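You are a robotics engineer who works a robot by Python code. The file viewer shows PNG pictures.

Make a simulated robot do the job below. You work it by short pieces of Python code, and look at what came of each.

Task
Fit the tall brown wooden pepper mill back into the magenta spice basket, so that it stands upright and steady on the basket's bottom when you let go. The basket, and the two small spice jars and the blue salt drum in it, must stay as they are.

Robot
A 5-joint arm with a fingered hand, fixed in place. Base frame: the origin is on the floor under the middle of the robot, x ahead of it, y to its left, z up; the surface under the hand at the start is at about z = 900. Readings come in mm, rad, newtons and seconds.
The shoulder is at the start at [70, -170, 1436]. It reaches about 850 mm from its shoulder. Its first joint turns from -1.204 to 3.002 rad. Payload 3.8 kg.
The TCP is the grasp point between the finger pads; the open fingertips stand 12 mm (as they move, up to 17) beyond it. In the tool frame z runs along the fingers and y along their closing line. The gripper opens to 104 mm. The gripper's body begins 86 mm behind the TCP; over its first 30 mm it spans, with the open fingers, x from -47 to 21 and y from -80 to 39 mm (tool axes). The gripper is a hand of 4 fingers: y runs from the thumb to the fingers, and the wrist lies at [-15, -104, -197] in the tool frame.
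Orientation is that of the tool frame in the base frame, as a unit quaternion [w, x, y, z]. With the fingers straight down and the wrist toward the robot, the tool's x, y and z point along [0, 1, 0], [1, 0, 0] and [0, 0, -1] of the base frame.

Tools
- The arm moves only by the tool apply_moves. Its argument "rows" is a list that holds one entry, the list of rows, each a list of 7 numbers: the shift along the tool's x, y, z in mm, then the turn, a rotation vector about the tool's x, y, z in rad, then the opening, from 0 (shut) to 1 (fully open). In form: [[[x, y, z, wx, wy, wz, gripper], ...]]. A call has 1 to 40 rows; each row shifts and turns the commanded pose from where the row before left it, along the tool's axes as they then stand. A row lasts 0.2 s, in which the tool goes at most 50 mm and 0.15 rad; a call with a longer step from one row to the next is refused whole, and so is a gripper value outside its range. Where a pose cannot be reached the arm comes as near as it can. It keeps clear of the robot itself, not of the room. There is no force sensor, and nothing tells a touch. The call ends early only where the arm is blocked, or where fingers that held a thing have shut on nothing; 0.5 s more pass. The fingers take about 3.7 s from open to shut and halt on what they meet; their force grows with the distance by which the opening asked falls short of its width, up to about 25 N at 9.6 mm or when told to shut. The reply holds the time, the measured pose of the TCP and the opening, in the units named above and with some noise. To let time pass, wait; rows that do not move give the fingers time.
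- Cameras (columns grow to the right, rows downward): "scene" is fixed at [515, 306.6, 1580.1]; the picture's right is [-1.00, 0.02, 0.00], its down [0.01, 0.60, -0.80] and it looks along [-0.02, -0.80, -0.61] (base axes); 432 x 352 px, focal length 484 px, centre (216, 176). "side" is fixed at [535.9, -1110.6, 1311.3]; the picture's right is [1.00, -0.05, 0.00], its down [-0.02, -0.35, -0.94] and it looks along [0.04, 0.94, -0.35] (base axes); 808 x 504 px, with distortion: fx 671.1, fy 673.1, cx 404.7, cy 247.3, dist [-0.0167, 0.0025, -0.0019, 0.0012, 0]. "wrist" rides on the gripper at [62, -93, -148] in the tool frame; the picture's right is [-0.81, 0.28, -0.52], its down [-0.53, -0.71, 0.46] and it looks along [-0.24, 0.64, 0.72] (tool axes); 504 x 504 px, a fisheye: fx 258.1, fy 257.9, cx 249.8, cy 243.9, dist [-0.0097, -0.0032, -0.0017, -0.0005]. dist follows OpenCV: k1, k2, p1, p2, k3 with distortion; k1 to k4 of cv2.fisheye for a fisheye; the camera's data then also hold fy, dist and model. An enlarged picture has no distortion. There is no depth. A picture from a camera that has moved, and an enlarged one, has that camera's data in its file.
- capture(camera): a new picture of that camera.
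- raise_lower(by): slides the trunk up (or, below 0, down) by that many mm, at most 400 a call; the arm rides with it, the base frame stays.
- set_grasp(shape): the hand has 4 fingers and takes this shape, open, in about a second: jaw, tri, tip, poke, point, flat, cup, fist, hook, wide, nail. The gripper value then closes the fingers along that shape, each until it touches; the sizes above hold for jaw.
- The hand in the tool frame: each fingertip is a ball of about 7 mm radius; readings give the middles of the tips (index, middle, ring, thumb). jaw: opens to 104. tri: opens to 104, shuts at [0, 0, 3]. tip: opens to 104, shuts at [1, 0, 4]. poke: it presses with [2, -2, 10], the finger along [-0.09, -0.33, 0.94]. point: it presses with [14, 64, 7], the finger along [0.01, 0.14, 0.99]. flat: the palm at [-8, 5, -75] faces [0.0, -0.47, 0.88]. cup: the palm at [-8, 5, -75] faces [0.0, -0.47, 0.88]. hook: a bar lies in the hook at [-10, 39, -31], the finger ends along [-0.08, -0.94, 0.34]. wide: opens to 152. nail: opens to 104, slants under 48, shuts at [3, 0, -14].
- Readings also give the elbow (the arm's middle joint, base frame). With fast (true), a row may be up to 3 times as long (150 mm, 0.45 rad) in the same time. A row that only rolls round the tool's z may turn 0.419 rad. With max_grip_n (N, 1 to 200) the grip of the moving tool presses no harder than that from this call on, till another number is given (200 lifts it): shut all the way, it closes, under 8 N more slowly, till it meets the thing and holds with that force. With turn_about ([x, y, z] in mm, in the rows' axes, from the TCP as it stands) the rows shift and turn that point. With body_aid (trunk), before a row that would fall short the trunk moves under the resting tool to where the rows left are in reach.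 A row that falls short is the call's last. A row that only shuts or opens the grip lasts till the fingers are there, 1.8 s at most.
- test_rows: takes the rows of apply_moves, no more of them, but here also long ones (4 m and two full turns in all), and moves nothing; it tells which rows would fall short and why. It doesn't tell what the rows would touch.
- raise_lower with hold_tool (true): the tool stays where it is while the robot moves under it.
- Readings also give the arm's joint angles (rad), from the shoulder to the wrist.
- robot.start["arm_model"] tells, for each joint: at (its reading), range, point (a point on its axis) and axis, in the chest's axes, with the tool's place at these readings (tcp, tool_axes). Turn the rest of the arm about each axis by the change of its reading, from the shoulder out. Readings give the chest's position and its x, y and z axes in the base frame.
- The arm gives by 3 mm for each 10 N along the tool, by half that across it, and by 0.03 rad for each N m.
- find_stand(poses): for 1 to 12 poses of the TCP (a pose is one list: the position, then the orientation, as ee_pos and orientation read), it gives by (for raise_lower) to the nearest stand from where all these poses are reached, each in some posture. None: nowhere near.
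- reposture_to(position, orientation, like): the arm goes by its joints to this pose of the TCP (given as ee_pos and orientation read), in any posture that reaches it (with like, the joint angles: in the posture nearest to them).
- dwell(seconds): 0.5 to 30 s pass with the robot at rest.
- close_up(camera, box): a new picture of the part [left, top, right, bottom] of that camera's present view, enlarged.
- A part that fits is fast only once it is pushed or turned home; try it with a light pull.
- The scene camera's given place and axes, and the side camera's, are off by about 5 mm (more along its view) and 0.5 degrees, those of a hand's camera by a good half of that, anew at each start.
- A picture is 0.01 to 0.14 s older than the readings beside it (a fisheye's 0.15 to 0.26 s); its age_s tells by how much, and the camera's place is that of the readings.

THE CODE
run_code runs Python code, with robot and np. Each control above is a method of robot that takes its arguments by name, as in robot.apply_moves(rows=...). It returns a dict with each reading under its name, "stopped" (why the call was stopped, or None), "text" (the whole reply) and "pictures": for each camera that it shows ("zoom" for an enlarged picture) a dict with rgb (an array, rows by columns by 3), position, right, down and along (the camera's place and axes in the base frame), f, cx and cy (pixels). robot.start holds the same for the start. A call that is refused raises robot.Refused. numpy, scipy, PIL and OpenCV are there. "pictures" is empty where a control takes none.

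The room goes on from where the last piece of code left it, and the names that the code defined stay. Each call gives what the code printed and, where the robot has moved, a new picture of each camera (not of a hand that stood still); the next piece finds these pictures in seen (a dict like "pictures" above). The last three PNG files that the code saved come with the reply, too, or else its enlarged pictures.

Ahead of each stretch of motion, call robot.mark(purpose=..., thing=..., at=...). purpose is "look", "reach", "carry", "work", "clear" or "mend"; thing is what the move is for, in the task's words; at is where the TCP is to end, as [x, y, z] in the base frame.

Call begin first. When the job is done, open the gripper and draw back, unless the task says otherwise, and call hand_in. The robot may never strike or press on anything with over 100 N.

Request:
begin()

```text
The code runs in /workdir/runs/start0.
time_s: 0.0
ee_pos: [580.4, -414.3, 1152.8]
orientation: [0.0, 0.707, 0.707, -0.001]
opening: 103.8
shape: jaw
fingertips: [[5.6, 58.2, 3.0], [-11.7, 58.8, 4.1], [-27.9, 59.3, 0.4], [0.2, -58.8, 1.8]]
joint angles: [-0.925, 2.381, 0.0, 1.548, 0.0, 0.023, 2.381]
elbow: [282.4, -403.7, 1561.9]
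trunk travel left (down, up): [-888.0, 52.0]
chest position: [0.2, -0.2, 1435.3]
chest axes: [[1.0, 0.0, -0.0001], [0.0, 1.0, 0.0003], [0.0001, -0.0003, 1.0]]
at 0 s; pictures: scene, wrist, side
```

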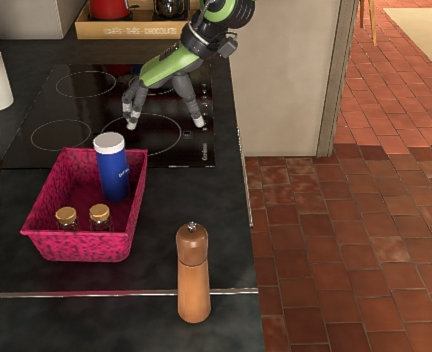

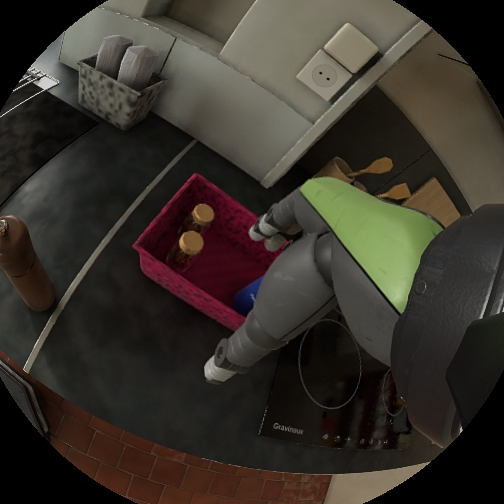

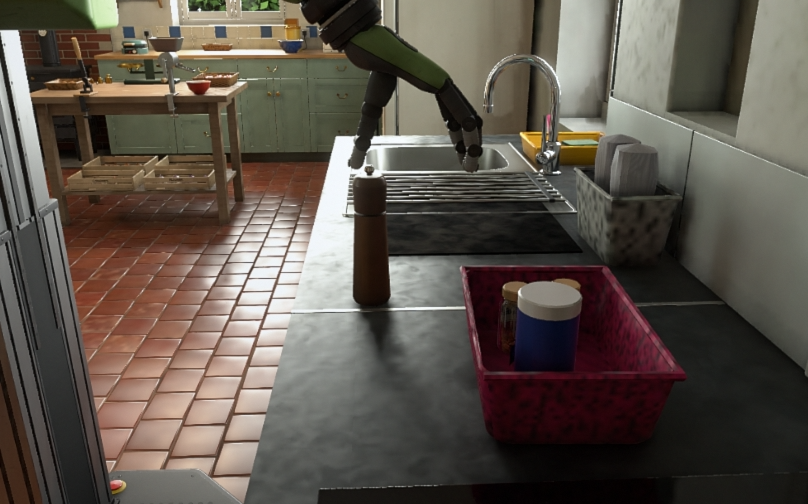

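```python
import json
print({k:v for k,v in robot.start.items() if k not in('pictures',)})
for k,p in robot.start['pictures'].items():
    print(k,{a:b for a,b in p.items() if a!='rgb'})
from PIL import Image
z1=robot.close_up(camera='scene',box=[10,120,170,280])['pictures']['zoom']
z2=robot.close_up(camera='scene',box=[130,205,260,335])['pictures']['zoom']
z3=robot.close_up(camera='side',box=[445,230,705,460])['pictures']['zoom']
for i,z in enumerate((z1,z2,z3)):
    print({a:b for a,b in z.items() if a!='rgb'},z['rgb'].shape)
    Image.fromarray(z['rgb']).save(f'z{i+1}.png')
```

```text
{'stopped': None, 'text': 'time_s: 0.0\nee_pos: [580.4, -414.3, 1152.8]\norientation: [0.0, 0.707, 0.707, -0.001]\nopening: 103.8\nshape: jaw\nfingertips: [[5.6, 58.2, 3.0], [-11.7, 58.8, 4.1], [-27.9, 59.3, 0.4], [0.2, -58.8, 1.8]]\njoint angles: [-0.925, 2.381, 0.0, 1.548, 0.0, 0.023, 2.381]\nelbow: [282.4, -403.7, 1561.9]\ntrunk travel left (down, up): [-888.0, 52.0]\nchest position: [0.2, -0.2, 1435.3]\nchest axes: [[1.0, 0.0, -0.0001], [0.0, 1.0, 0.0003], [0.0001, -0.0003, 1.0]]', 'time_s': 0.0, 'ee_pos': [580.4, -414.3, 1152.8], 'orientation': [0.0, 0.707, 0.707, -0.001], 'opening': 103.8, 'shape': 'jaw', 'fingertips': [[5.6, 58.2, 3.0], [-11.7, 58.8, 4.1], [-27.9, 59.3, 0.4], [0.2, -58.8, 1.8]], 'joint angles': [-0.925, 2.381, 0.0, 1.548, 0.0, 0.023, 2.381], 'elbow': [282.4, -403.7, 1561.9], 'trunk travel left (down, up)': [-888.0, 52.0], 'chest position': [0.2, -0.2, 1435.3], 'chest axes': [[1.0, 0.0, -0.0001], [0.0, 1.0, 0.0003], [0.0001, -0.0003, 1.0]], 'arm_model': {'at': [-0.9245, 2.38028, 0.0, 1.54863, 0.0, 0.02269, 2.38028], 'range': [[-1.15192, 2.96706], [-0.40143, 2.56563], [0.0, 0.0], [0.03491, 2.51327], [0.0, 0.0], [-2.00713, 2.00713], [-3.00197, 3.00197]], 'point': [[69.9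, -100.1, 0.1], [69.9, -169.2, 0.1], [128.8, -239.5, 44.5], [284.0, -403.4, 124.6], [356.5, -425.2, 66.5], [475.1, -428.2, -85.4], [508.2, -428.2, -129.4]], 'axis': [[0.0, -1.0, 0.0003], [-0.6023, 0.0002, 0.7982], [0.0, 0.0, 0.0], [0.5506, 0.7241, 0.4153], [0.0, 0.0, 0.0], [0.5506, 0.7241, 0.4153], [0.6021, 0.0001, -0.7984]], 'slides': [False, False, False, False, False, False, False], 'tcp': [579.6, -413.2, -282.7], 'tool_axes': [[-0.0002, 1.0, -0.0001], [1.0, 0.0002, 0.0003], [0.0003, 0.0, -1.0]]}}
scene {'position': array([ 515. ,  306.6, 1580.1]), 'right': array([-0.9997,  0.0247,  0.    ]), 'down': array([ 0.0149,  0.6049, -0.7961]), 'along': array([-0.0196, -0.7959, -0.6051]), 'f': 483.6, 'cx': 216.0, 'cy': 176.0, 'age_s': 0.075}
wrist {'position': array([ 487.6, -352.1, 1301.9]), 'right': array([ 0.2758, -0.8101,  0.5175]), 'down': array([-0.713 , -0.5335, -0.4551]), 'along': array([ 0.6447, -0.2434, -0.7247]), 'f': 258.1, 'cx': 249.8, 'cy': 243.9, 'fy': 257.9, 'dist': array([-0.0097, -0.0032, -0.0017, -0.0005]), 'model': 'fisheye', 'age_s': 0.18}
side {'position': array([  535.9, -1110.6,  1311.3]), 'right': array([ 0.999 , -0.0451,  0.    ]), 'down': array([-0.0157, -0.3481, -0.9373]), 'along': array([ 0.0422,  0.9364, -0.3485]), 'f': 671.1, 'cx': 404.7, 'cy': 247.3, 'fy': 673.1, 'dist': array([-0.0167,  0.0025, -0.0019,  0.0012,  0.    ]), 'model': 'radial', 'age_s': 0.07}
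{'position': array([ 515. ,  306.6, 1580.1]), 'right': array([-0.9997,  0.0247,  0.    ]), 'down': array([ 0.0149,  0.6049, -0.7961]), 'along': array([-0.0196, -0.7959, -0.6051]), 'f': 1063.8, 'cx': 475.2, 'cy': 123.2, 'age_s': 0.075} (352, 432, 3)
{'position': array([ 515. ,  306.6, 1580.1]), 'right': array([-0.9997,  0.0247,  0.    ]), 'down': array([ 0.0149,  0.6049, -0.7961]), 'along': array([-0.0196, -0.7959, -0.6051]), 'f': 1309.3, 'cx': 272.9, 'cy': -78.5, 'age_s': 0.075} (352, 432, 3)
{'position': array([  535.9, -1110.6,  1311.3]), 'right': array([ 0.999 , -0.0451,  0.    ]), 'down': array([-0.0157, -0.3481, -0.9373]), 'along': array([ 0.0422,  0.9364, -0.3485]), 'f': 1473.3, 'cx': 28.7, 'cy': 37.7, 'age_s': 0.07} (507, 808, 3)
at 0 s; pictures: z1.png, z2.png, z3.png
```

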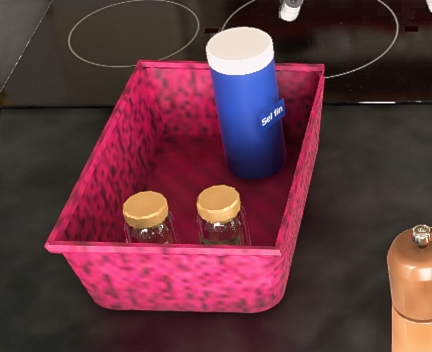

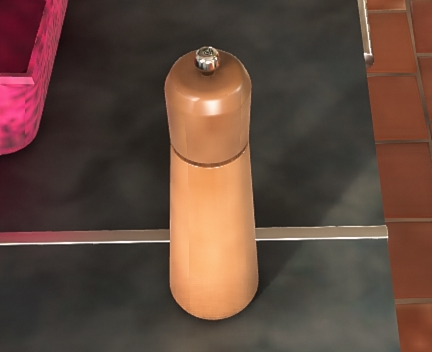

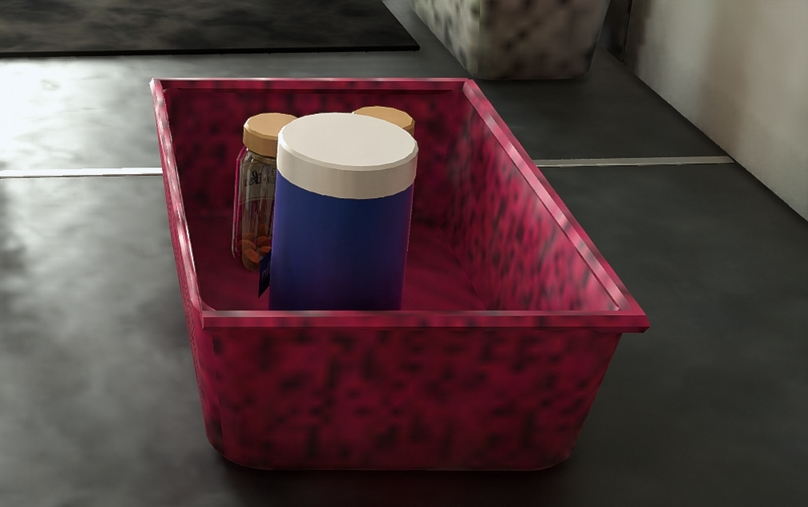

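```python
z4=robot.close_up(camera='side',box=[320,155,425,315])['pictures']['zoom']
z5=robot.close_up(camera='wrist',box=[125,165,305,345])['pictures']['zoom']
z6=robot.close_up(camera='wrist',box=[0,205,115,320])['pictures']['zoom']
for i,z in enumerate((z4,z5,z6)):
    print({a:b for a,b in z.items() if a!='rgb'},z['rgb'].shape)
    Image.fromarray(z['rgb']).save(f'z{i+4}.png')
```

```text
{'position': array([  535.9, -1110.6,  1311.3]), 'right': array([ 0.999 , -0.0451,  0.    ]), 'down': array([-0.0157, -0.3481, -0.9373]), 'along': array([ 0.0422,  0.9364, -0.3485]), 'f': 2129.8, 'cx': 506.3, 'cy': 292.1, 'age_s': 0.07} (507, 808, 3)
{'position': array([ 487.6, -352.1, 1301.9]), 'right': array([ 0.2758, -0.8101,  0.5175]), 'down': array([-0.713 , -0.5335, -0.4551]), 'along': array([ 0.6447, -0.2434, -0.7247]), 'f': 629.9, 'cx': 356.0, 'cy': 217.5, 'age_s': 0.18} (504, 504, 3)
{'position': array([ 487.6, -352.1, 1301.9]), 'right': array([ 0.2758, -0.8101,  0.5175]), 'down': array([-0.713 , -0.5335, -0.4551]), 'along': array([ 0.6447, -0.2434, -0.7247]), 'f': 499.3, 'cx': 792.6, 'cy': 190.1, 'age_s': 0.18} (504, 504, 3)
at 0 s; pictures: z4.png, z5.png, z6.png
```

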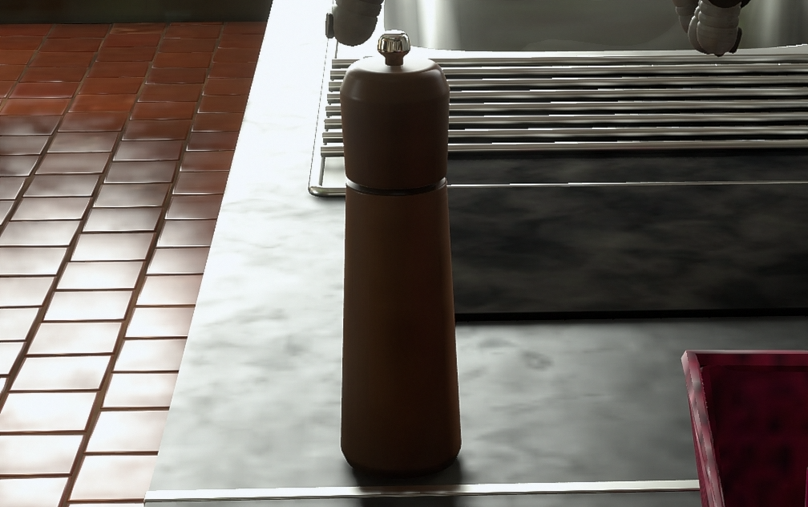

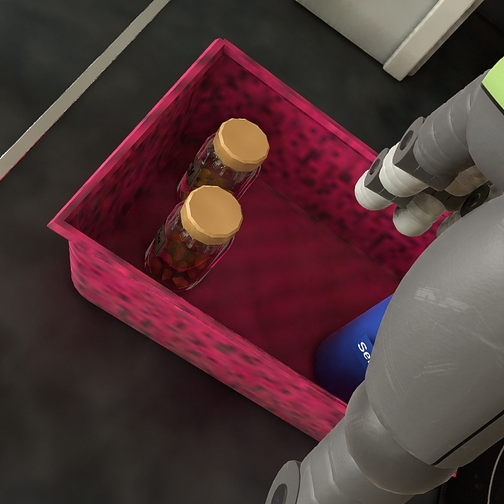

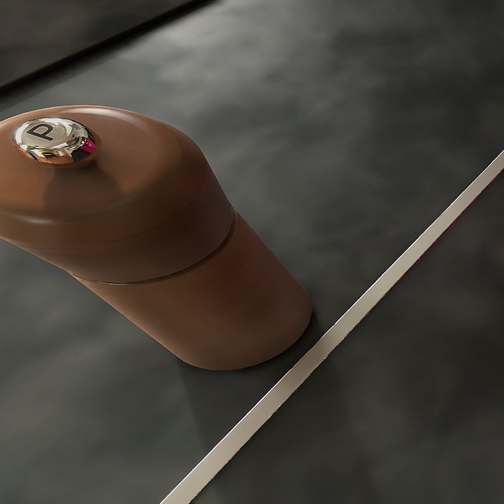

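```python
import cv2
np.set_printoptions(precision=3,suppress=True,linewidth=150)
def ray(c,u,v):
    fx=c['f'];fy=c.get('fy',fx)
    K=np.array([[fx,0,c['cx']],[0,fy,c['cy']],[0,0,1.]])
    p=np.array([[[u,v]]],float)
    if c.get('model')=='fisheye': q=cv2.fisheye.undistortPoints(p,K,np.array(c['dist']))[0,0]
    elif c.get('model')=='radial': q=cv2.undistortPoints(p,K,np.array(c['dist']))[0,0]
    else: q=np.array([(u-c['cx'])/fx,(v-c['cy'])/fy])
    d=q[0]*np.array(c['right'])+q[1]*np.array(c['down'])+np.array(c['along'])
    return np.array(c['position'],float),d/np.linalg.norm(d)
def proj(c,P):
    P=np.atleast_2d(P).astype(float)-np.array(c['position'])
    Q=np.stack([P@np.array(c[k]) for k in('right','down','along')],1)
    fx=c['f'];fy=c.get('fy',fx)
    K=np.array([[fx,0,c['cx']],[0,fy,c['cy']],[0,0,1.]])
    if c.get('model')=='fisheye': return cv2.fisheye.projectPoints(Q[None],np.zeros(3),np.zeros(3),K,np.array(c['dist']))[0][0]
    d=np.array(c['dist']) if c.get('model')=='radial' else np.zeros(5)
    return cv2.projectPoints(Q,np.zeros(3),np.zeros(3),K,d)[0][:,0]
def tri(*obs):
    A=np.zeros((3,3));b=np.zeros(3);rs=[ray(*o) for o in obs]
    for o,d in rs:
        M=np.eye(3)-np.outer(d,d);A+=M;b+=M@o
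    P=np.linalg.solve(A,b)
    return P,[round(float(np.linalg.norm(np.cross(P-o,d))),1) for o,d in rs]
def onz(c,u,v,z):
    o,d=ray(c,u,v);return o+d*(z-o[2])/d[2]
print('knob top',tri((z2,207,52),(z4,394,34),(z6,43,131)))
print('corner near-left(+y,-x)',tri((z1,281,250),(z3,151,79),(z5,48,224)))
print('corner (+y,+x)',tri((z1,46,245),(z3,473,79),(z5,220,38)))
print('corner (-y,-x)',tri((z1,324,64),(z3,202,317)))
print('corner (-y,+x)',tri((z1,138,60),(z3,647,317)))
print('jar1 top',tri((z1,218,198),(z3,272,123),(z5,213,211)))
print('jar2 top',tri((z1,145,204),(z3,384,116),(z5,242,141)))
print('salt top',tri((z1,239,44),(z3,347,141)))
print('mill base front',onz(z2,214,320,900),onz(z4,402,476,900),onz(z4,341,450,900),onz(z4,462,447,900),onz(z2,170,283,900),onz(z2,258,280,900))
```

```text
knob top (array([ 532.42 , -209.185, 1098.333]), [5.5, 5.2, 2.4])
corner near-left(+y,-x) (array([ 648.962, -306.507,  987.306]), [5.6, 5.1, 1.6])
corner (+y,+x) (array([ 837.82 , -315.877,  987.965]), [4.5, 4.4, 0.9])
corner (-y,-x) (array([ 638.385, -573.783,  986.035]), [5.4, 5.4])
corner (-y,+x) (array([ 824.809, -581.746,  986.948]), [4.8, 4.8])
jar1 top (array([ 709.208, -372.48 ,  986.446]), [5.9, 6.2, 0.3])
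jar2 top (array([ 770.71 , -365.988,  986.125]), [4.5, 3.6, 1.1])
salt top (array([ 707.833, -522.45 , 1043.214]), [4.8, 4.8])
mill base front [ 539.003 -185.298  900.   ] [ 528.163 -240.411  900.   ] [ 499.985 -211.137  900.   ] [ 555.918 -210.332  900.   ] [ 567.008 -213.491  900.   ] [ 511.576 -214.417  900.   ]
at 0 s; pictures: none, as the robot has not moved
```

```python
from scipy.spatial.transform import Rotation as Rot
from PIL import ImageDraw
def Rq(q): return Rot.from_quat([q[1],q[2],q[3],q[0]]).as_matrix()
def qR(R):
    x,y,z,w=Rot.from_matrix(R).as_quat();return [w,x,y,z]
st=robot.start
R0=Rq(st['orientation']);P0=np.array(st['ee_pos'])
tips0=P0+np.array(st['fingertips'])@R0.T
print(tips0)
f1=robot.close_up(camera='scene',box=[112,65,216,140])['pictures']['zoom']
f2=robot.close_up(camera='side',box=[335,85,500,185])['pictures']['zoom']
f3=robot.close_up(camera='wrist',box=[150,200,350,400])['pictures']['zoom']
def show(c,pts,name,s=2,rad=None):
    im=Image.fromarray(c['rgb']);im=im.resize((im.width*s,im.height*s),Image.LANCZOS);d=ImageDraw.Draw(im)
    for P,(u,v) in zip(pts,proj(c,pts)):
        r=(rad*c['f']/((P-c['position'])@c['along']) if rad else 0.6)*s
        d.ellipse([u*s-r,v*s-r,u*s+r,v*s+r],outline=(0,255,255))
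    im.save(name)
for i,c in enumerate((f1,f2,f3)):
    print(proj(c,tips0));show(c,tips0,f'f{i+1}.png',2,7)
```

```text
[[ 638.596 -408.704 1149.71 ]
 [ 639.194 -426.006 1148.633]
 [ 639.699 -442.201 1152.356]
 [ 521.598 -414.102 1151.083]]
[[ 89.123 267.134]
 [ 92.546 247.892]
 [ 94.645 220.752]
 [373.178 253.903]]
[[666.068 368.599]
 [679.82  391.722]
 [693.849 392.166]
 [129.308 373.478]]
[[272.208  83.487]
 [303.527 105.654]
 [338.383 120.909]
 [184.54  383.543]]
at 0 s; pictures: f1.png, f2.png, f3.png
```

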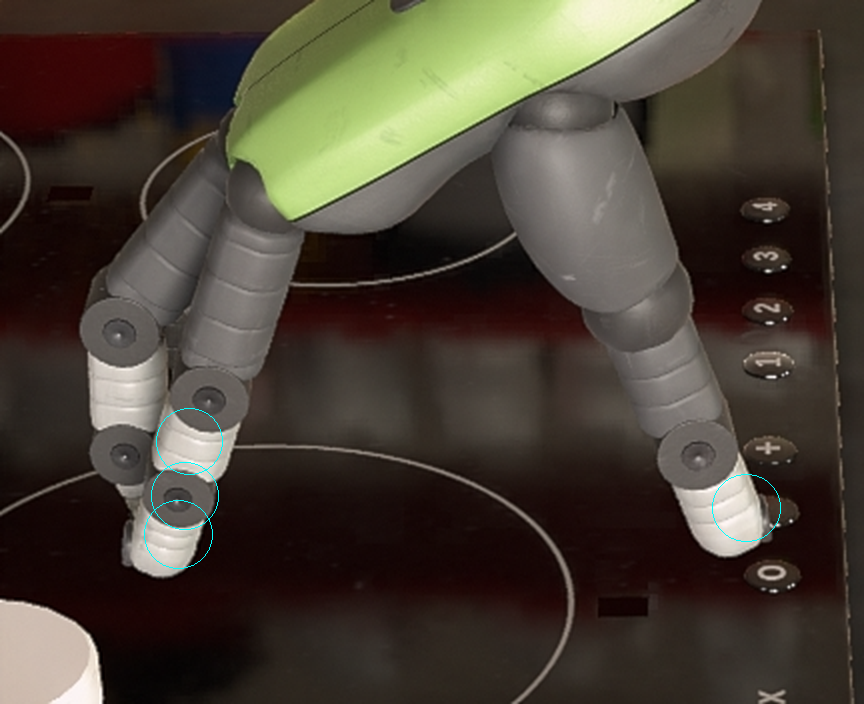

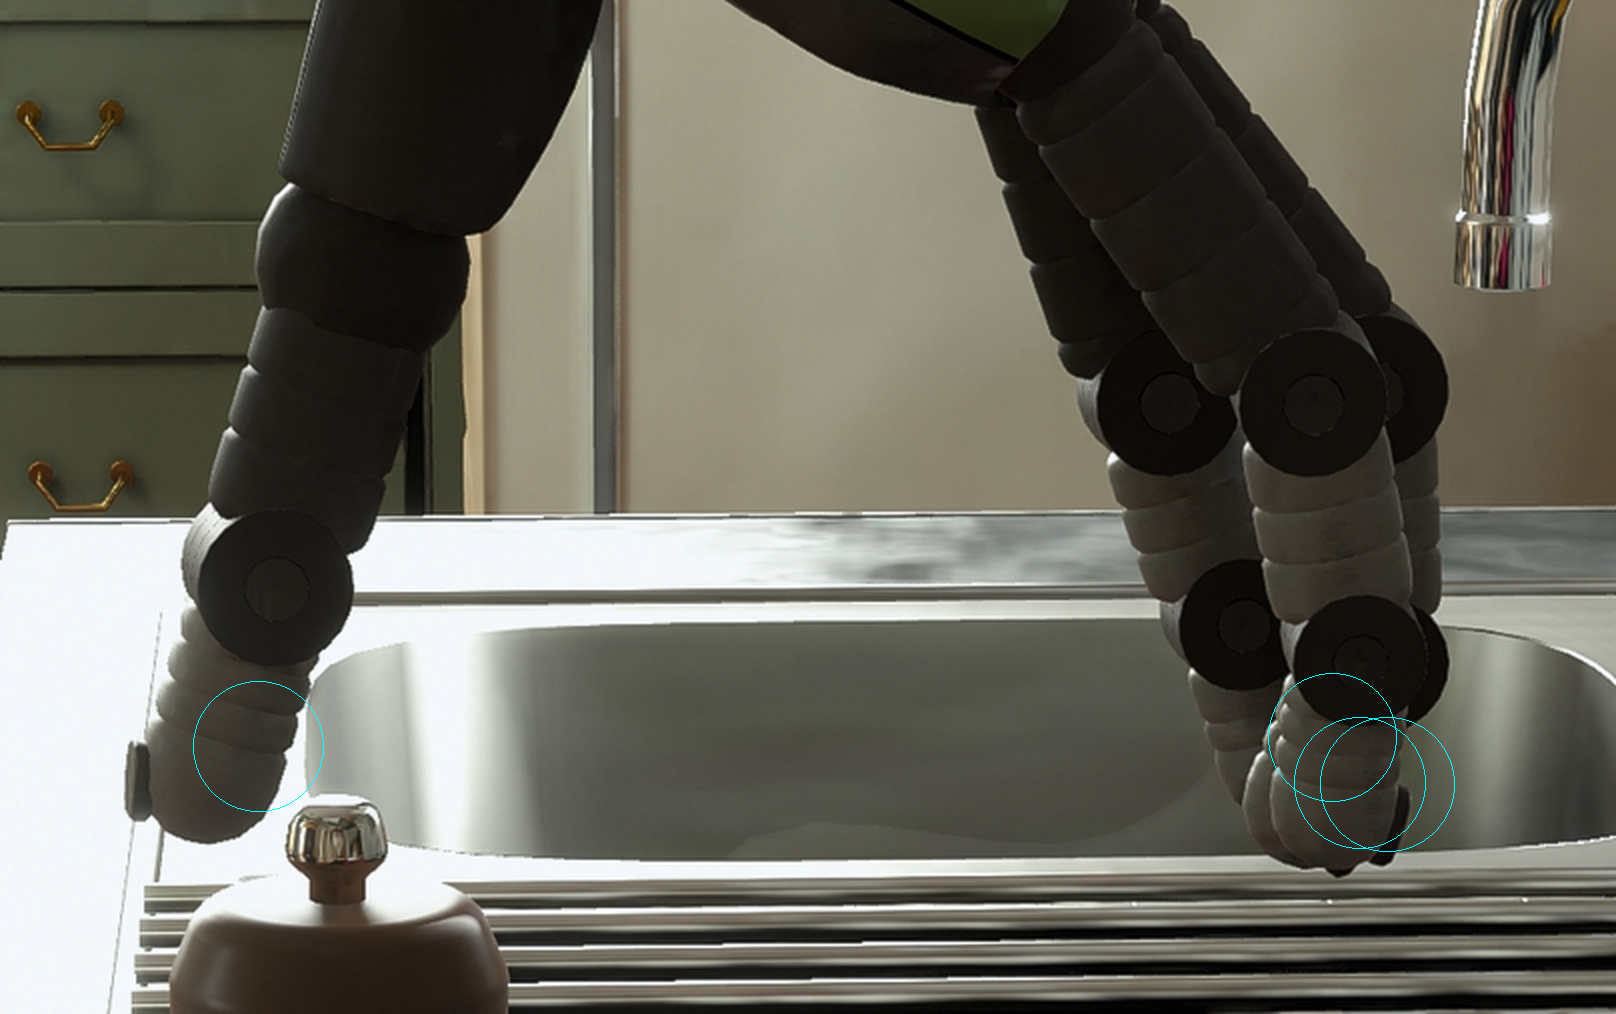

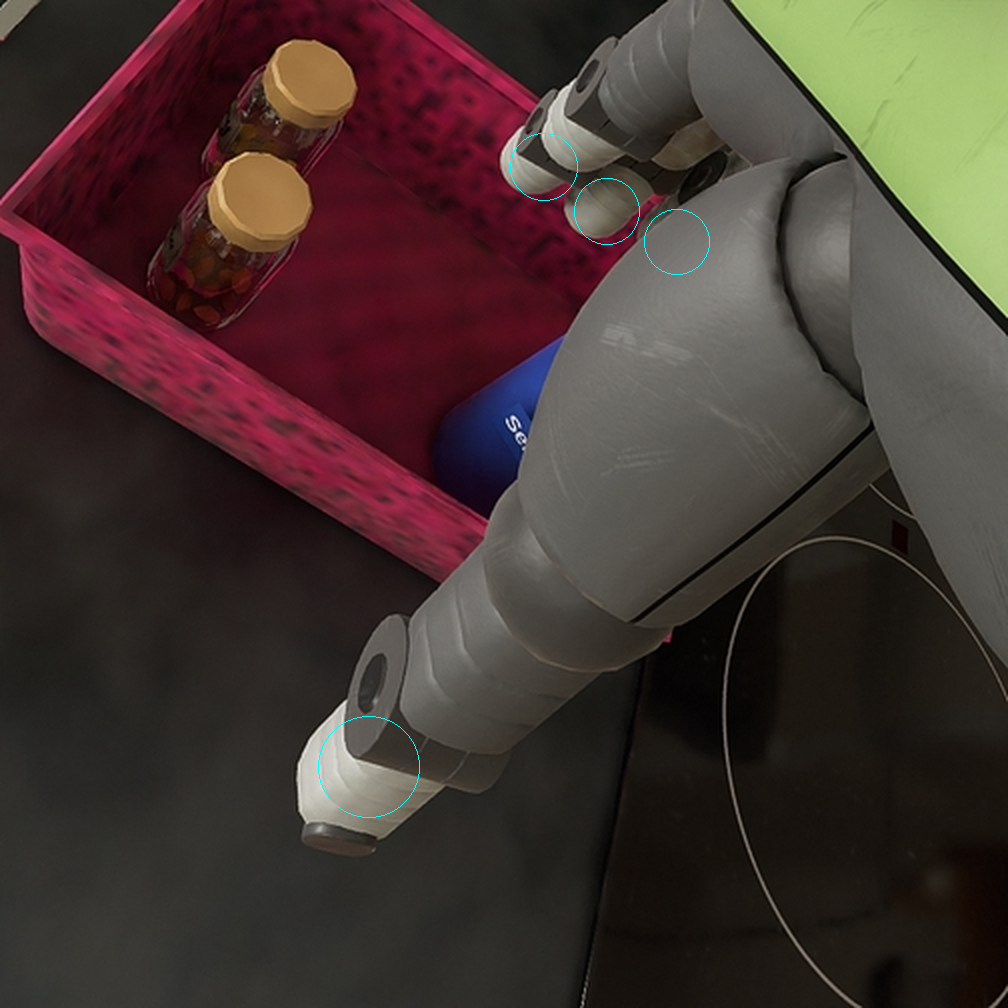

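```python
from scipy.optimize import least_squares
def adj(c,p):
    c=dict(c);R=Rot.from_rotvec(p[3:]).as_matrix()
    c['position']=np.array(c['position'])+p[:3]
    for k in('right','down','along'): c[k]=R@np.array(c[k])
    return c
S,D,W=0,1,2
pts={'knob':[(S,z2,207,52),(D,z4,394,34),(W,z6,43,131)],
'c1':[(S,z1,281,250),(D,z3,151,79),(W,z5,48,224)],
'c2':[(S,z1,46,245),(D,z3,473,79),(W,z5,220,38)],
'c3':[(S,z1,324,64),(D,z3,202,317)],
'c4':[(S,z1,138,60),(D,z3,647,317)],
'j1':[(S,z1,218,198),(D,z3,272,123),(W,z5,213,211)],
'j2':[(S,z1,145,204),(D,z3,384,116),(W,z5,242,141)],
'salt':[(S,z1,239,44),(D,z3,347,141)]}
known=[(tips0[0],S,f1,82.5,271.5),(tips0[3],S,f1,363.5,261.5),(tips0[3],D,f2,107,388.5),(tips0[2],D,f2,668,402.5),
(tips0[0],W,f3,267.5,80),(tips0[1],W,f3,300,102.5),(tips0[3],W,f3,174,390)]
names=list(pts)
def res(x):
    cp=x[:18].reshape(3,6);r=[]
    for i,s in enumerate((1,1,.6)): r+=list(cp[i,:3]/(4*s))+list(cp[i,3:]/(0.007*s))
    for n,P in zip(names,x[18:].reshape(-1,3)):
        for k,c,u,v in pts[n]:
            o,d=ray(adj(c,cp[k]),u,v);r+=list(np.cross(P-o,d)/0.8)
    for P,k,c,u,v in known:
        o,d=ray(adj(c,cp[k]),u,v);r+=list(np.cross(P-o,d)/1.0)
    return np.array(r)
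x0=np.r_[np.zeros(18),np.concatenate([tri(*[o[1:] for o in pts[n]])[0] for n in names])]
sol=least_squares(res,x0,x_scale='jac');cp=sol.x[:18].reshape(3,6);print(cp,sol.cost)
Pt=dict(zip(names,sol.x[18:].reshape(-1,3)))
for n in names: print(n,Pt[n])
a2=adj(z2,cp[S]);a4=adj(z4,cp[D]);a1=adj(z1,cp[S]);a3=adj(z3,cp[D]);a5=adj(z5,cp[W]);a6=adj(z6,cp[W])
for z in(898,900,902,904):print('mill base',onz(a2,214,320,z),onz(a4,402,476,z))
def circ(c,r,z,n=60):
    t=np.linspace(0,2*np.pi,n);return np.stack([c[0]+r*np.cos(t),c[1]+r*np.sin(t),np.full(n,z)],1)
def draw(c,curves,name,s=2):
    im=Image.fromarray(c['rgb']);im=im.resize((im.width*s,im.height*s),Image.LANCZOS);d=ImageDraw.Draw(im)
    for cv in curves: d.line([tuple(p) for p in proj(c,cv)*s],fill=(0,255,255))
    im.save(name)
m=Pt['knob']
cur=[circ(m,28,903),circ(m,22,1037),circ(m,23,1075)]
draw(a2,cur,'a2.png');draw(a4,cur,'a4.png');draw(a6,cur,'a6.png')
```

```text
[[ 0.965  1.501  2.594 -0.001  0.008 -0.003]
 [ 4.772  0.425  0.858  0.003  0.001 -0.001]
 [ 1.923 -2.682 -2.215 -0.002 -0.003 -0.001]] 10.567998685716603
knob [ 533.648 -212.54  1099.954]
c1 [ 649.24  -309.327  989.536]
c2 [ 837.676 -319.244  989.349]
c3 [ 637.816 -575.375  988.676]
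c4 [ 823.625 -584.85   988.986]
j1 [ 709.103 -375.161  988.577]
j2 [ 770.481 -368.973  987.944]
salt [ 707.504 -525.414 1045.327]
mill base [ 533.614 -188.291  898.   ] [ 533.3   -227.788  898.   ]
mill base [ 533.562 -186.841  900.   ] [ 533.335 -232.049  900.   ]
mill base [ 533.511 -185.392  902.   ] [ 533.371 -236.311  902.   ]
mill base [ 533.459 -183.942  904.   ] [ 533.406 -240.572  904.   ]
at 0 s; pictures: a2.png, a4.png, a6.png
```

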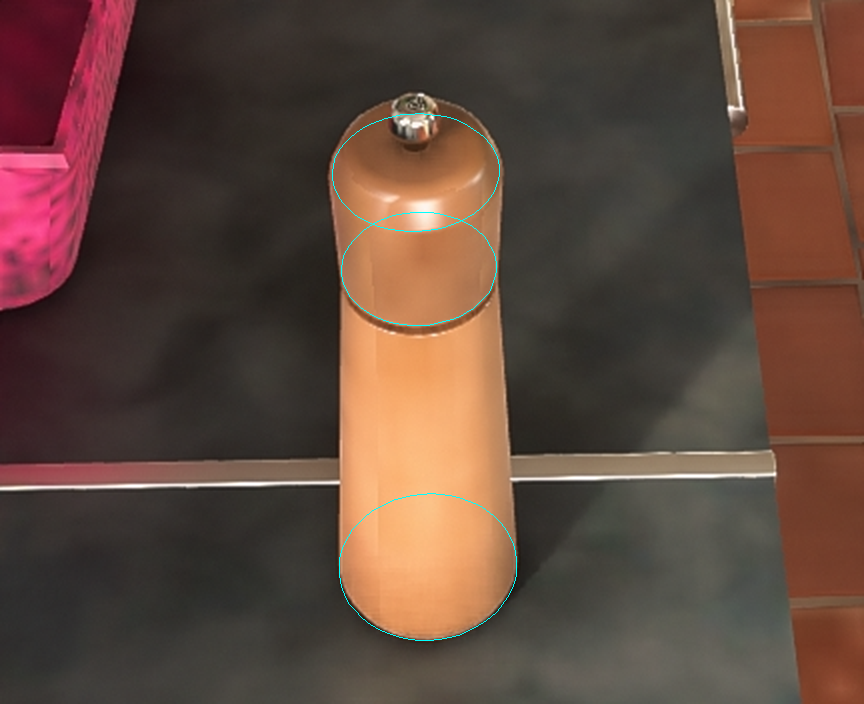

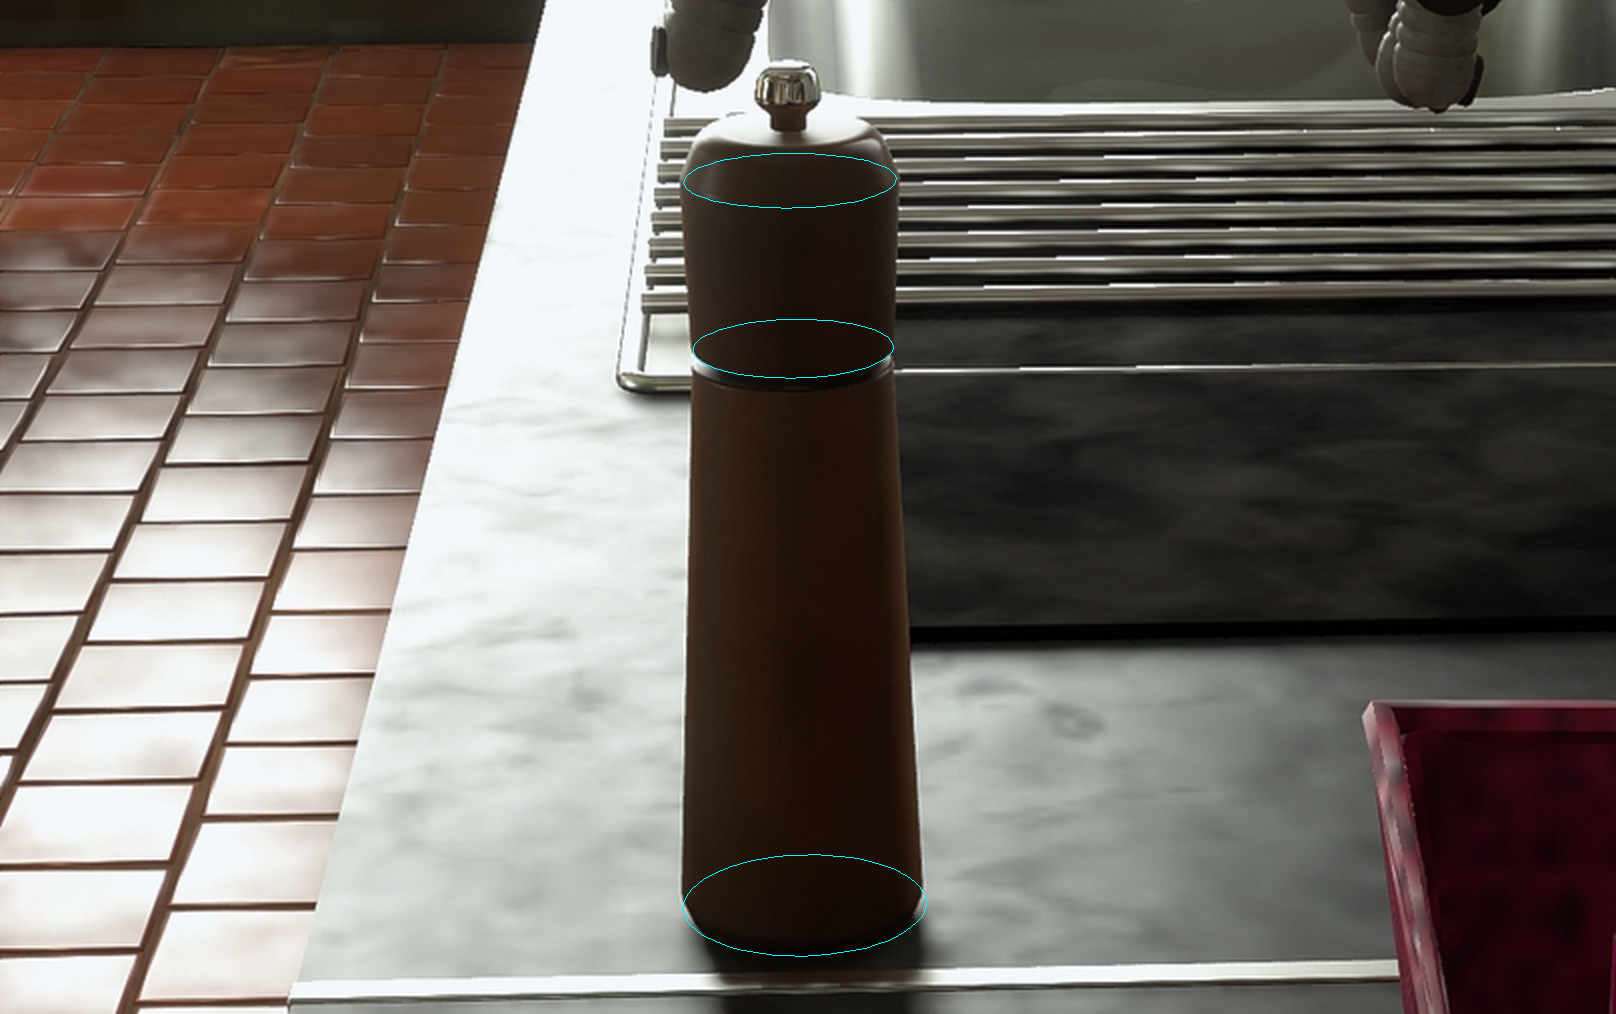

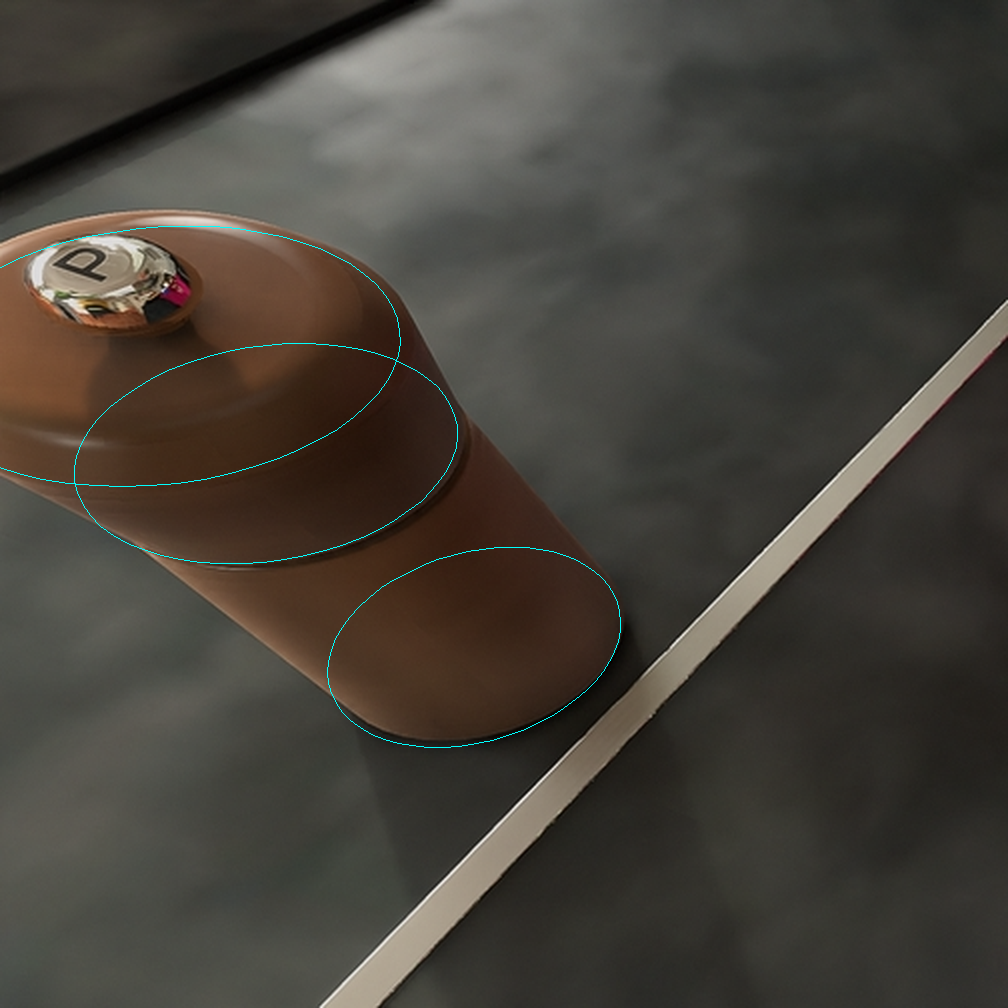

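```python
am=st['arm_model'];act=[0,1,3,5,6]
CH=np.array(st['chest position']);CA=np.array(st['chest axes']).T
lo=np.array([am['range'][i][0] for i in act]);hi=np.array([am['range'][i][1] for i in act]);q0=np.array([am['at'][i] for i in act])
AX=[np.array(am['axis'][i])/np.linalg.norm(am['axis'][i]) for i in act];PT=[np.array(am['point'][i]) for i in act]
def rod(a,t):
    K=np.array([[0,-a[2],a[1]],[a[2],0,-a[0]],[-a[1],a[0],0]]);return np.eye(3)+np.sin(t)*K+(1-np.cos(t))*K@K
def fk(q,h=0,full=False):
    R=np.eye(3);t=np.zeros(3);js=[]
    for a,p,d in zip(AX,PT,q-q0):
        js.append(CH+CA@(R@p+t)+[0,0,h])
        Ri=rod(a,d);t=t+R@(p-Ri@p);R=R@Ri
    P=CH+CA@(R@np.array(am['tcp'])+t)+[0,0,h];Rt=CA@R@np.array(am['tool_axes']).T
    return (P,Rt,js) if full else (P,Rt)
print(fk(q0,0,True))
def upv(th,ph=0): # world up in tool frame
    th,ph=np.radians([th,ph]);return np.array([np.sin(th)*np.cos(ph),np.sin(ph),-np.cos(th)*np.cos(ph)])
def ik5(P,u,h,qi):
    def f(q):
        p,R=fk(q,h);return np.r_[p-P,200*(R@u-[0,0,1])]
    s=least_squares(f,np.clip(qi,lo+1e-3,hi-1e-3),bounds=(lo,hi),max_nfev=60);return s.x,np.linalg.norm(s.fun)
rng=np.random.default_rng(0)
def allik(P,u,h,n=10):
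    out=[]
    for k in range(n):
        q,e=ik5(P,u,h,q0 if k==0 else rng.uniform(lo,hi))
        if e<0.3 and not any(np.abs(q-o).max()<0.03 for o in out): out.append(q)
    return out
G=np.array([533.5,-212.5,1060]);T=np.array([760,-455,1063.])
for h in(0,-100,-200):
  for th in(0,20,40,60,75,90):
    print('h',h,'th',th)
    for nm,P in(('G',G),('T',T)):
        for q in allik(P,upv(th),h,8):
            p,R,js=fk(q,h,True);print('   ',nm,q,'yaw of y %.0f'%np.degrees(np.arctan2(R[1,1],R[0,1])),'elbow',js[2].round(),'wrist',js[3].round())
```

```text
(array([ 579.772, -413.315, 1152.418]), array([[-0.,  1.,  0.],
       [ 1.,  0.,  0.],
       [ 0.,  0., -1.]]), [array([  70.1  , -100.3  , 1435.363]), array([  70.1  , -169.4  , 1435.342]), array([ 284.212, -403.637, 1559.751]), array([ 475.291, -428.374, 1349.724]), array([ 508.387, -428.361, 1305.721])])
h 0 th 0
    G [ 0.246  0.137  1.95  -1.564  0.222] yaw of y -12 elbow [ 181. -216. 1116.] wrist [ 428. -205. 1257.]
h 0 th 20
    G [ 0.147  0.179  2.012 -1.457  0.814] yaw of y -38 elbow [ 148. -230. 1109.] wrist [ 401. -213. 1240.]
h 0 th 40
    G [-0.018  0.221  2.054 -1.142  1.229] yaw of y -50 elbow [  94. -244. 1104.] wrist [ 360. -221. 1201.]
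    T [ 0.915  0.4    0.489 -0.553  1.253] yaw of y -70 elbow [ 336. -302. 1268.] wrist [ 594. -405. 1204.]
h 0 th 60
    G [-0.162  0.265  1.983 -0.67   1.522] yaw of y -53 elbow [  47. -258. 1107.] wrist [ 328. -236. 1146.]
    T [ 0.755  0.411  0.577 -0.235  1.559] yaw of y -73 elbow [ 305. -305. 1229.] wrist [ 559. -407. 1149.]
h 0 th 75
    G [-0.209  0.279  1.843 -0.272  1.69 ] yaw of y -52 elbow [  32. -263. 1110.] wrist [ 316. -250. 1097.]
h 0 th 90
    G [-0.191  0.259  1.643  0.125  1.825] yaw of y -50 elbow [  37. -257. 1107.] wrist [ 315. -259. 1045.]
h -100 th 0
    G [ 0.44   0.146  2.086 -1.896  0.22 ] yaw of y -14 elbow [ 240. -219. 1044.] wrist [ 428. -202. 1257.]
h -100 th 20
    G [ 0.34   0.19   2.172 -1.814  0.817] yaw of y -40 elbow [ 209. -234. 1031.] wrist [ 401. -208. 1240.]
    T [ 1.195  0.412  0.432 -0.946  0.768] yaw of y -56 elbow [ 370. -305. 1249.] wrist [ 634. -413. 1243.]
h -100 th 40
    G [ 0.151  0.236  2.265 -1.529  1.246] yaw of y -53 elbow [ 149. -249. 1013.] wrist [ 360. -212. 1201.]
    T [ 0.887  0.434  0.89  -0.941  1.291] yaw of y -73 elbow [ 328. -312. 1164.] wrist [ 597. -397. 1204.]
h -100 th 60
    G [-0.059  0.313  2.256 -1.056  1.578] yaw of y -56 elbow [  81. -274. 1011.] wrist [ 327. -226. 1146.]
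    T [ 0.698  0.461  1.023 -0.644  1.617] yaw of y -76 elbow [ 288. -321. 1122.] wrist [ 561. -398. 1149.]
h -100 th 75
    G [-0.172  0.38   2.154 -0.622  1.793] yaw of y -53 elbow [  45. -295. 1020.] wrist [ 315. -247. 1097.]
    T [ 0.63   0.473  0.954 -0.294  1.796] yaw of y -74 elbow [ 272. -324. 1109.] wrist [ 544. -410. 1100.]
h -100 th 90
    G [-0.207  0.394  1.984 -0.19   1.956] yaw of y -48 elbow [  35. -300. 1022.] wrist [ 317. -266. 1045.]
    T [0.669 0.458 0.699 0.149 1.925] yaw of y -70 elbow [ 282. -320. 1115.] wrist [ 539. -424. 1048.]
h -200 th 0
h -200 th 20
    T [ 1.301  0.427  0.57  -1.179  0.712] yaw of y -55 elbow [ 376. -310. 1182.] wrist [ 633. -415. 1243.]
h -200 th 40
    G [ 0.436  0.228  2.369 -1.919  1.211] yaw of y -55 elbow [ 237. -246.  948.] wrist [ 360. -205. 1201.]
    T [ 1.01   0.452  1.013 -1.179  1.247] yaw of y -73 elbow [ 345. -318. 1098.] wrist [ 598. -394. 1204.]
h -200 th 60
    G [ 0.187  0.301  2.439 -1.495  1.559] yaw of y -60 elbow [ 160. -270.  922.] wrist [ 327. -212. 1146.]
    T [ 0.795  0.487  1.208 -0.93   1.602] yaw of y -78 elbow [ 305. -328. 1046.] wrist [ 564. -389. 1149.]
h -200 th 75
    G [-0.001  0.41   2.397 -1.053  1.831] yaw of y -57 elbow [  99. -305.  924.] wrist [ 313. -230. 1097.]
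    T [ 0.679  0.514  1.218 -0.621  1.813] yaw of y -77 elbow [ 279. -337. 1024.] wrist [ 547. -398. 1100.]
h -200 th 90
    G [-0.127  0.544  2.252 -0.533  2.109] yaw of y -49 elbow [  63. -345.  943.] wrist [ 316. -265. 1045.]
    T [ 0.632  0.524  1.097 -0.228  1.986] yaw of y -72 elbow [ 268. -339. 1016.] wrist [ 540. -417. 1048.]
at 0 s; pictures: none, as the robot has not moved
```

```python
b1=robot.close_up(camera='scene',box=[25,130,155,245])['pictures']['zoom']
b3=robot.close_up(camera='wrist',box=[160,200,285,325])['pictures']['zoom']
def bright(c,g=0.6):
    c=dict(c);c['rgb']=(255*(c['rgb']/255.)**g).astype(np.uint8);return c
af3=adj(f3,cp[W])
print('far floor edge',onz(af3,345/2,148/2,904),onz(af3,575/2,300/2,904))
print('outer bottom side cam',onz(a3,225,462,902),onz(a3,570,462,902),onz(a3,400,470,902))
print('outer bottom scene cam',onz(a1,97,303,902),onz(a1,280,303,902),onz(a1,190,312,902))
Tc=np.array([756,-450])
cur=[circ(Pt['salt'],30,1045),circ(Pt['salt'],30,905),circ(Pt['j1'],22,907),circ(Pt['j2'],22,907),circ(Pt['j1'],22,962),circ(Pt['j2'],22,962),circ(Tc,28,904),np.array([Pt[k] for k in('c1','c2','c4','c3','c1')])]
draw(bright(adj(b1,cp[S])),cur,'b1.png');draw(bright(adj(b3,cp[W])),cur,'b3.png');draw(bright(a3),cur,'b2.png',1)
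```

```text
far floor edge [ 818.801 -403.702  904.   ] [ 816.888 -544.137  904.   ]
outer bottom side cam [ 654.381 -556.87   902.   ] [ 809.864 -564.401  902.   ] [ 731.631 -566.432  902.   ]
outer bottom scene cam [ 819.721 -338.41   902.   ] [ 662.104 -335.253  902.   ] [ 737.752 -326.337  902.   ]
at 0 s; pictures: b1.png, b3.png, b2.png
```

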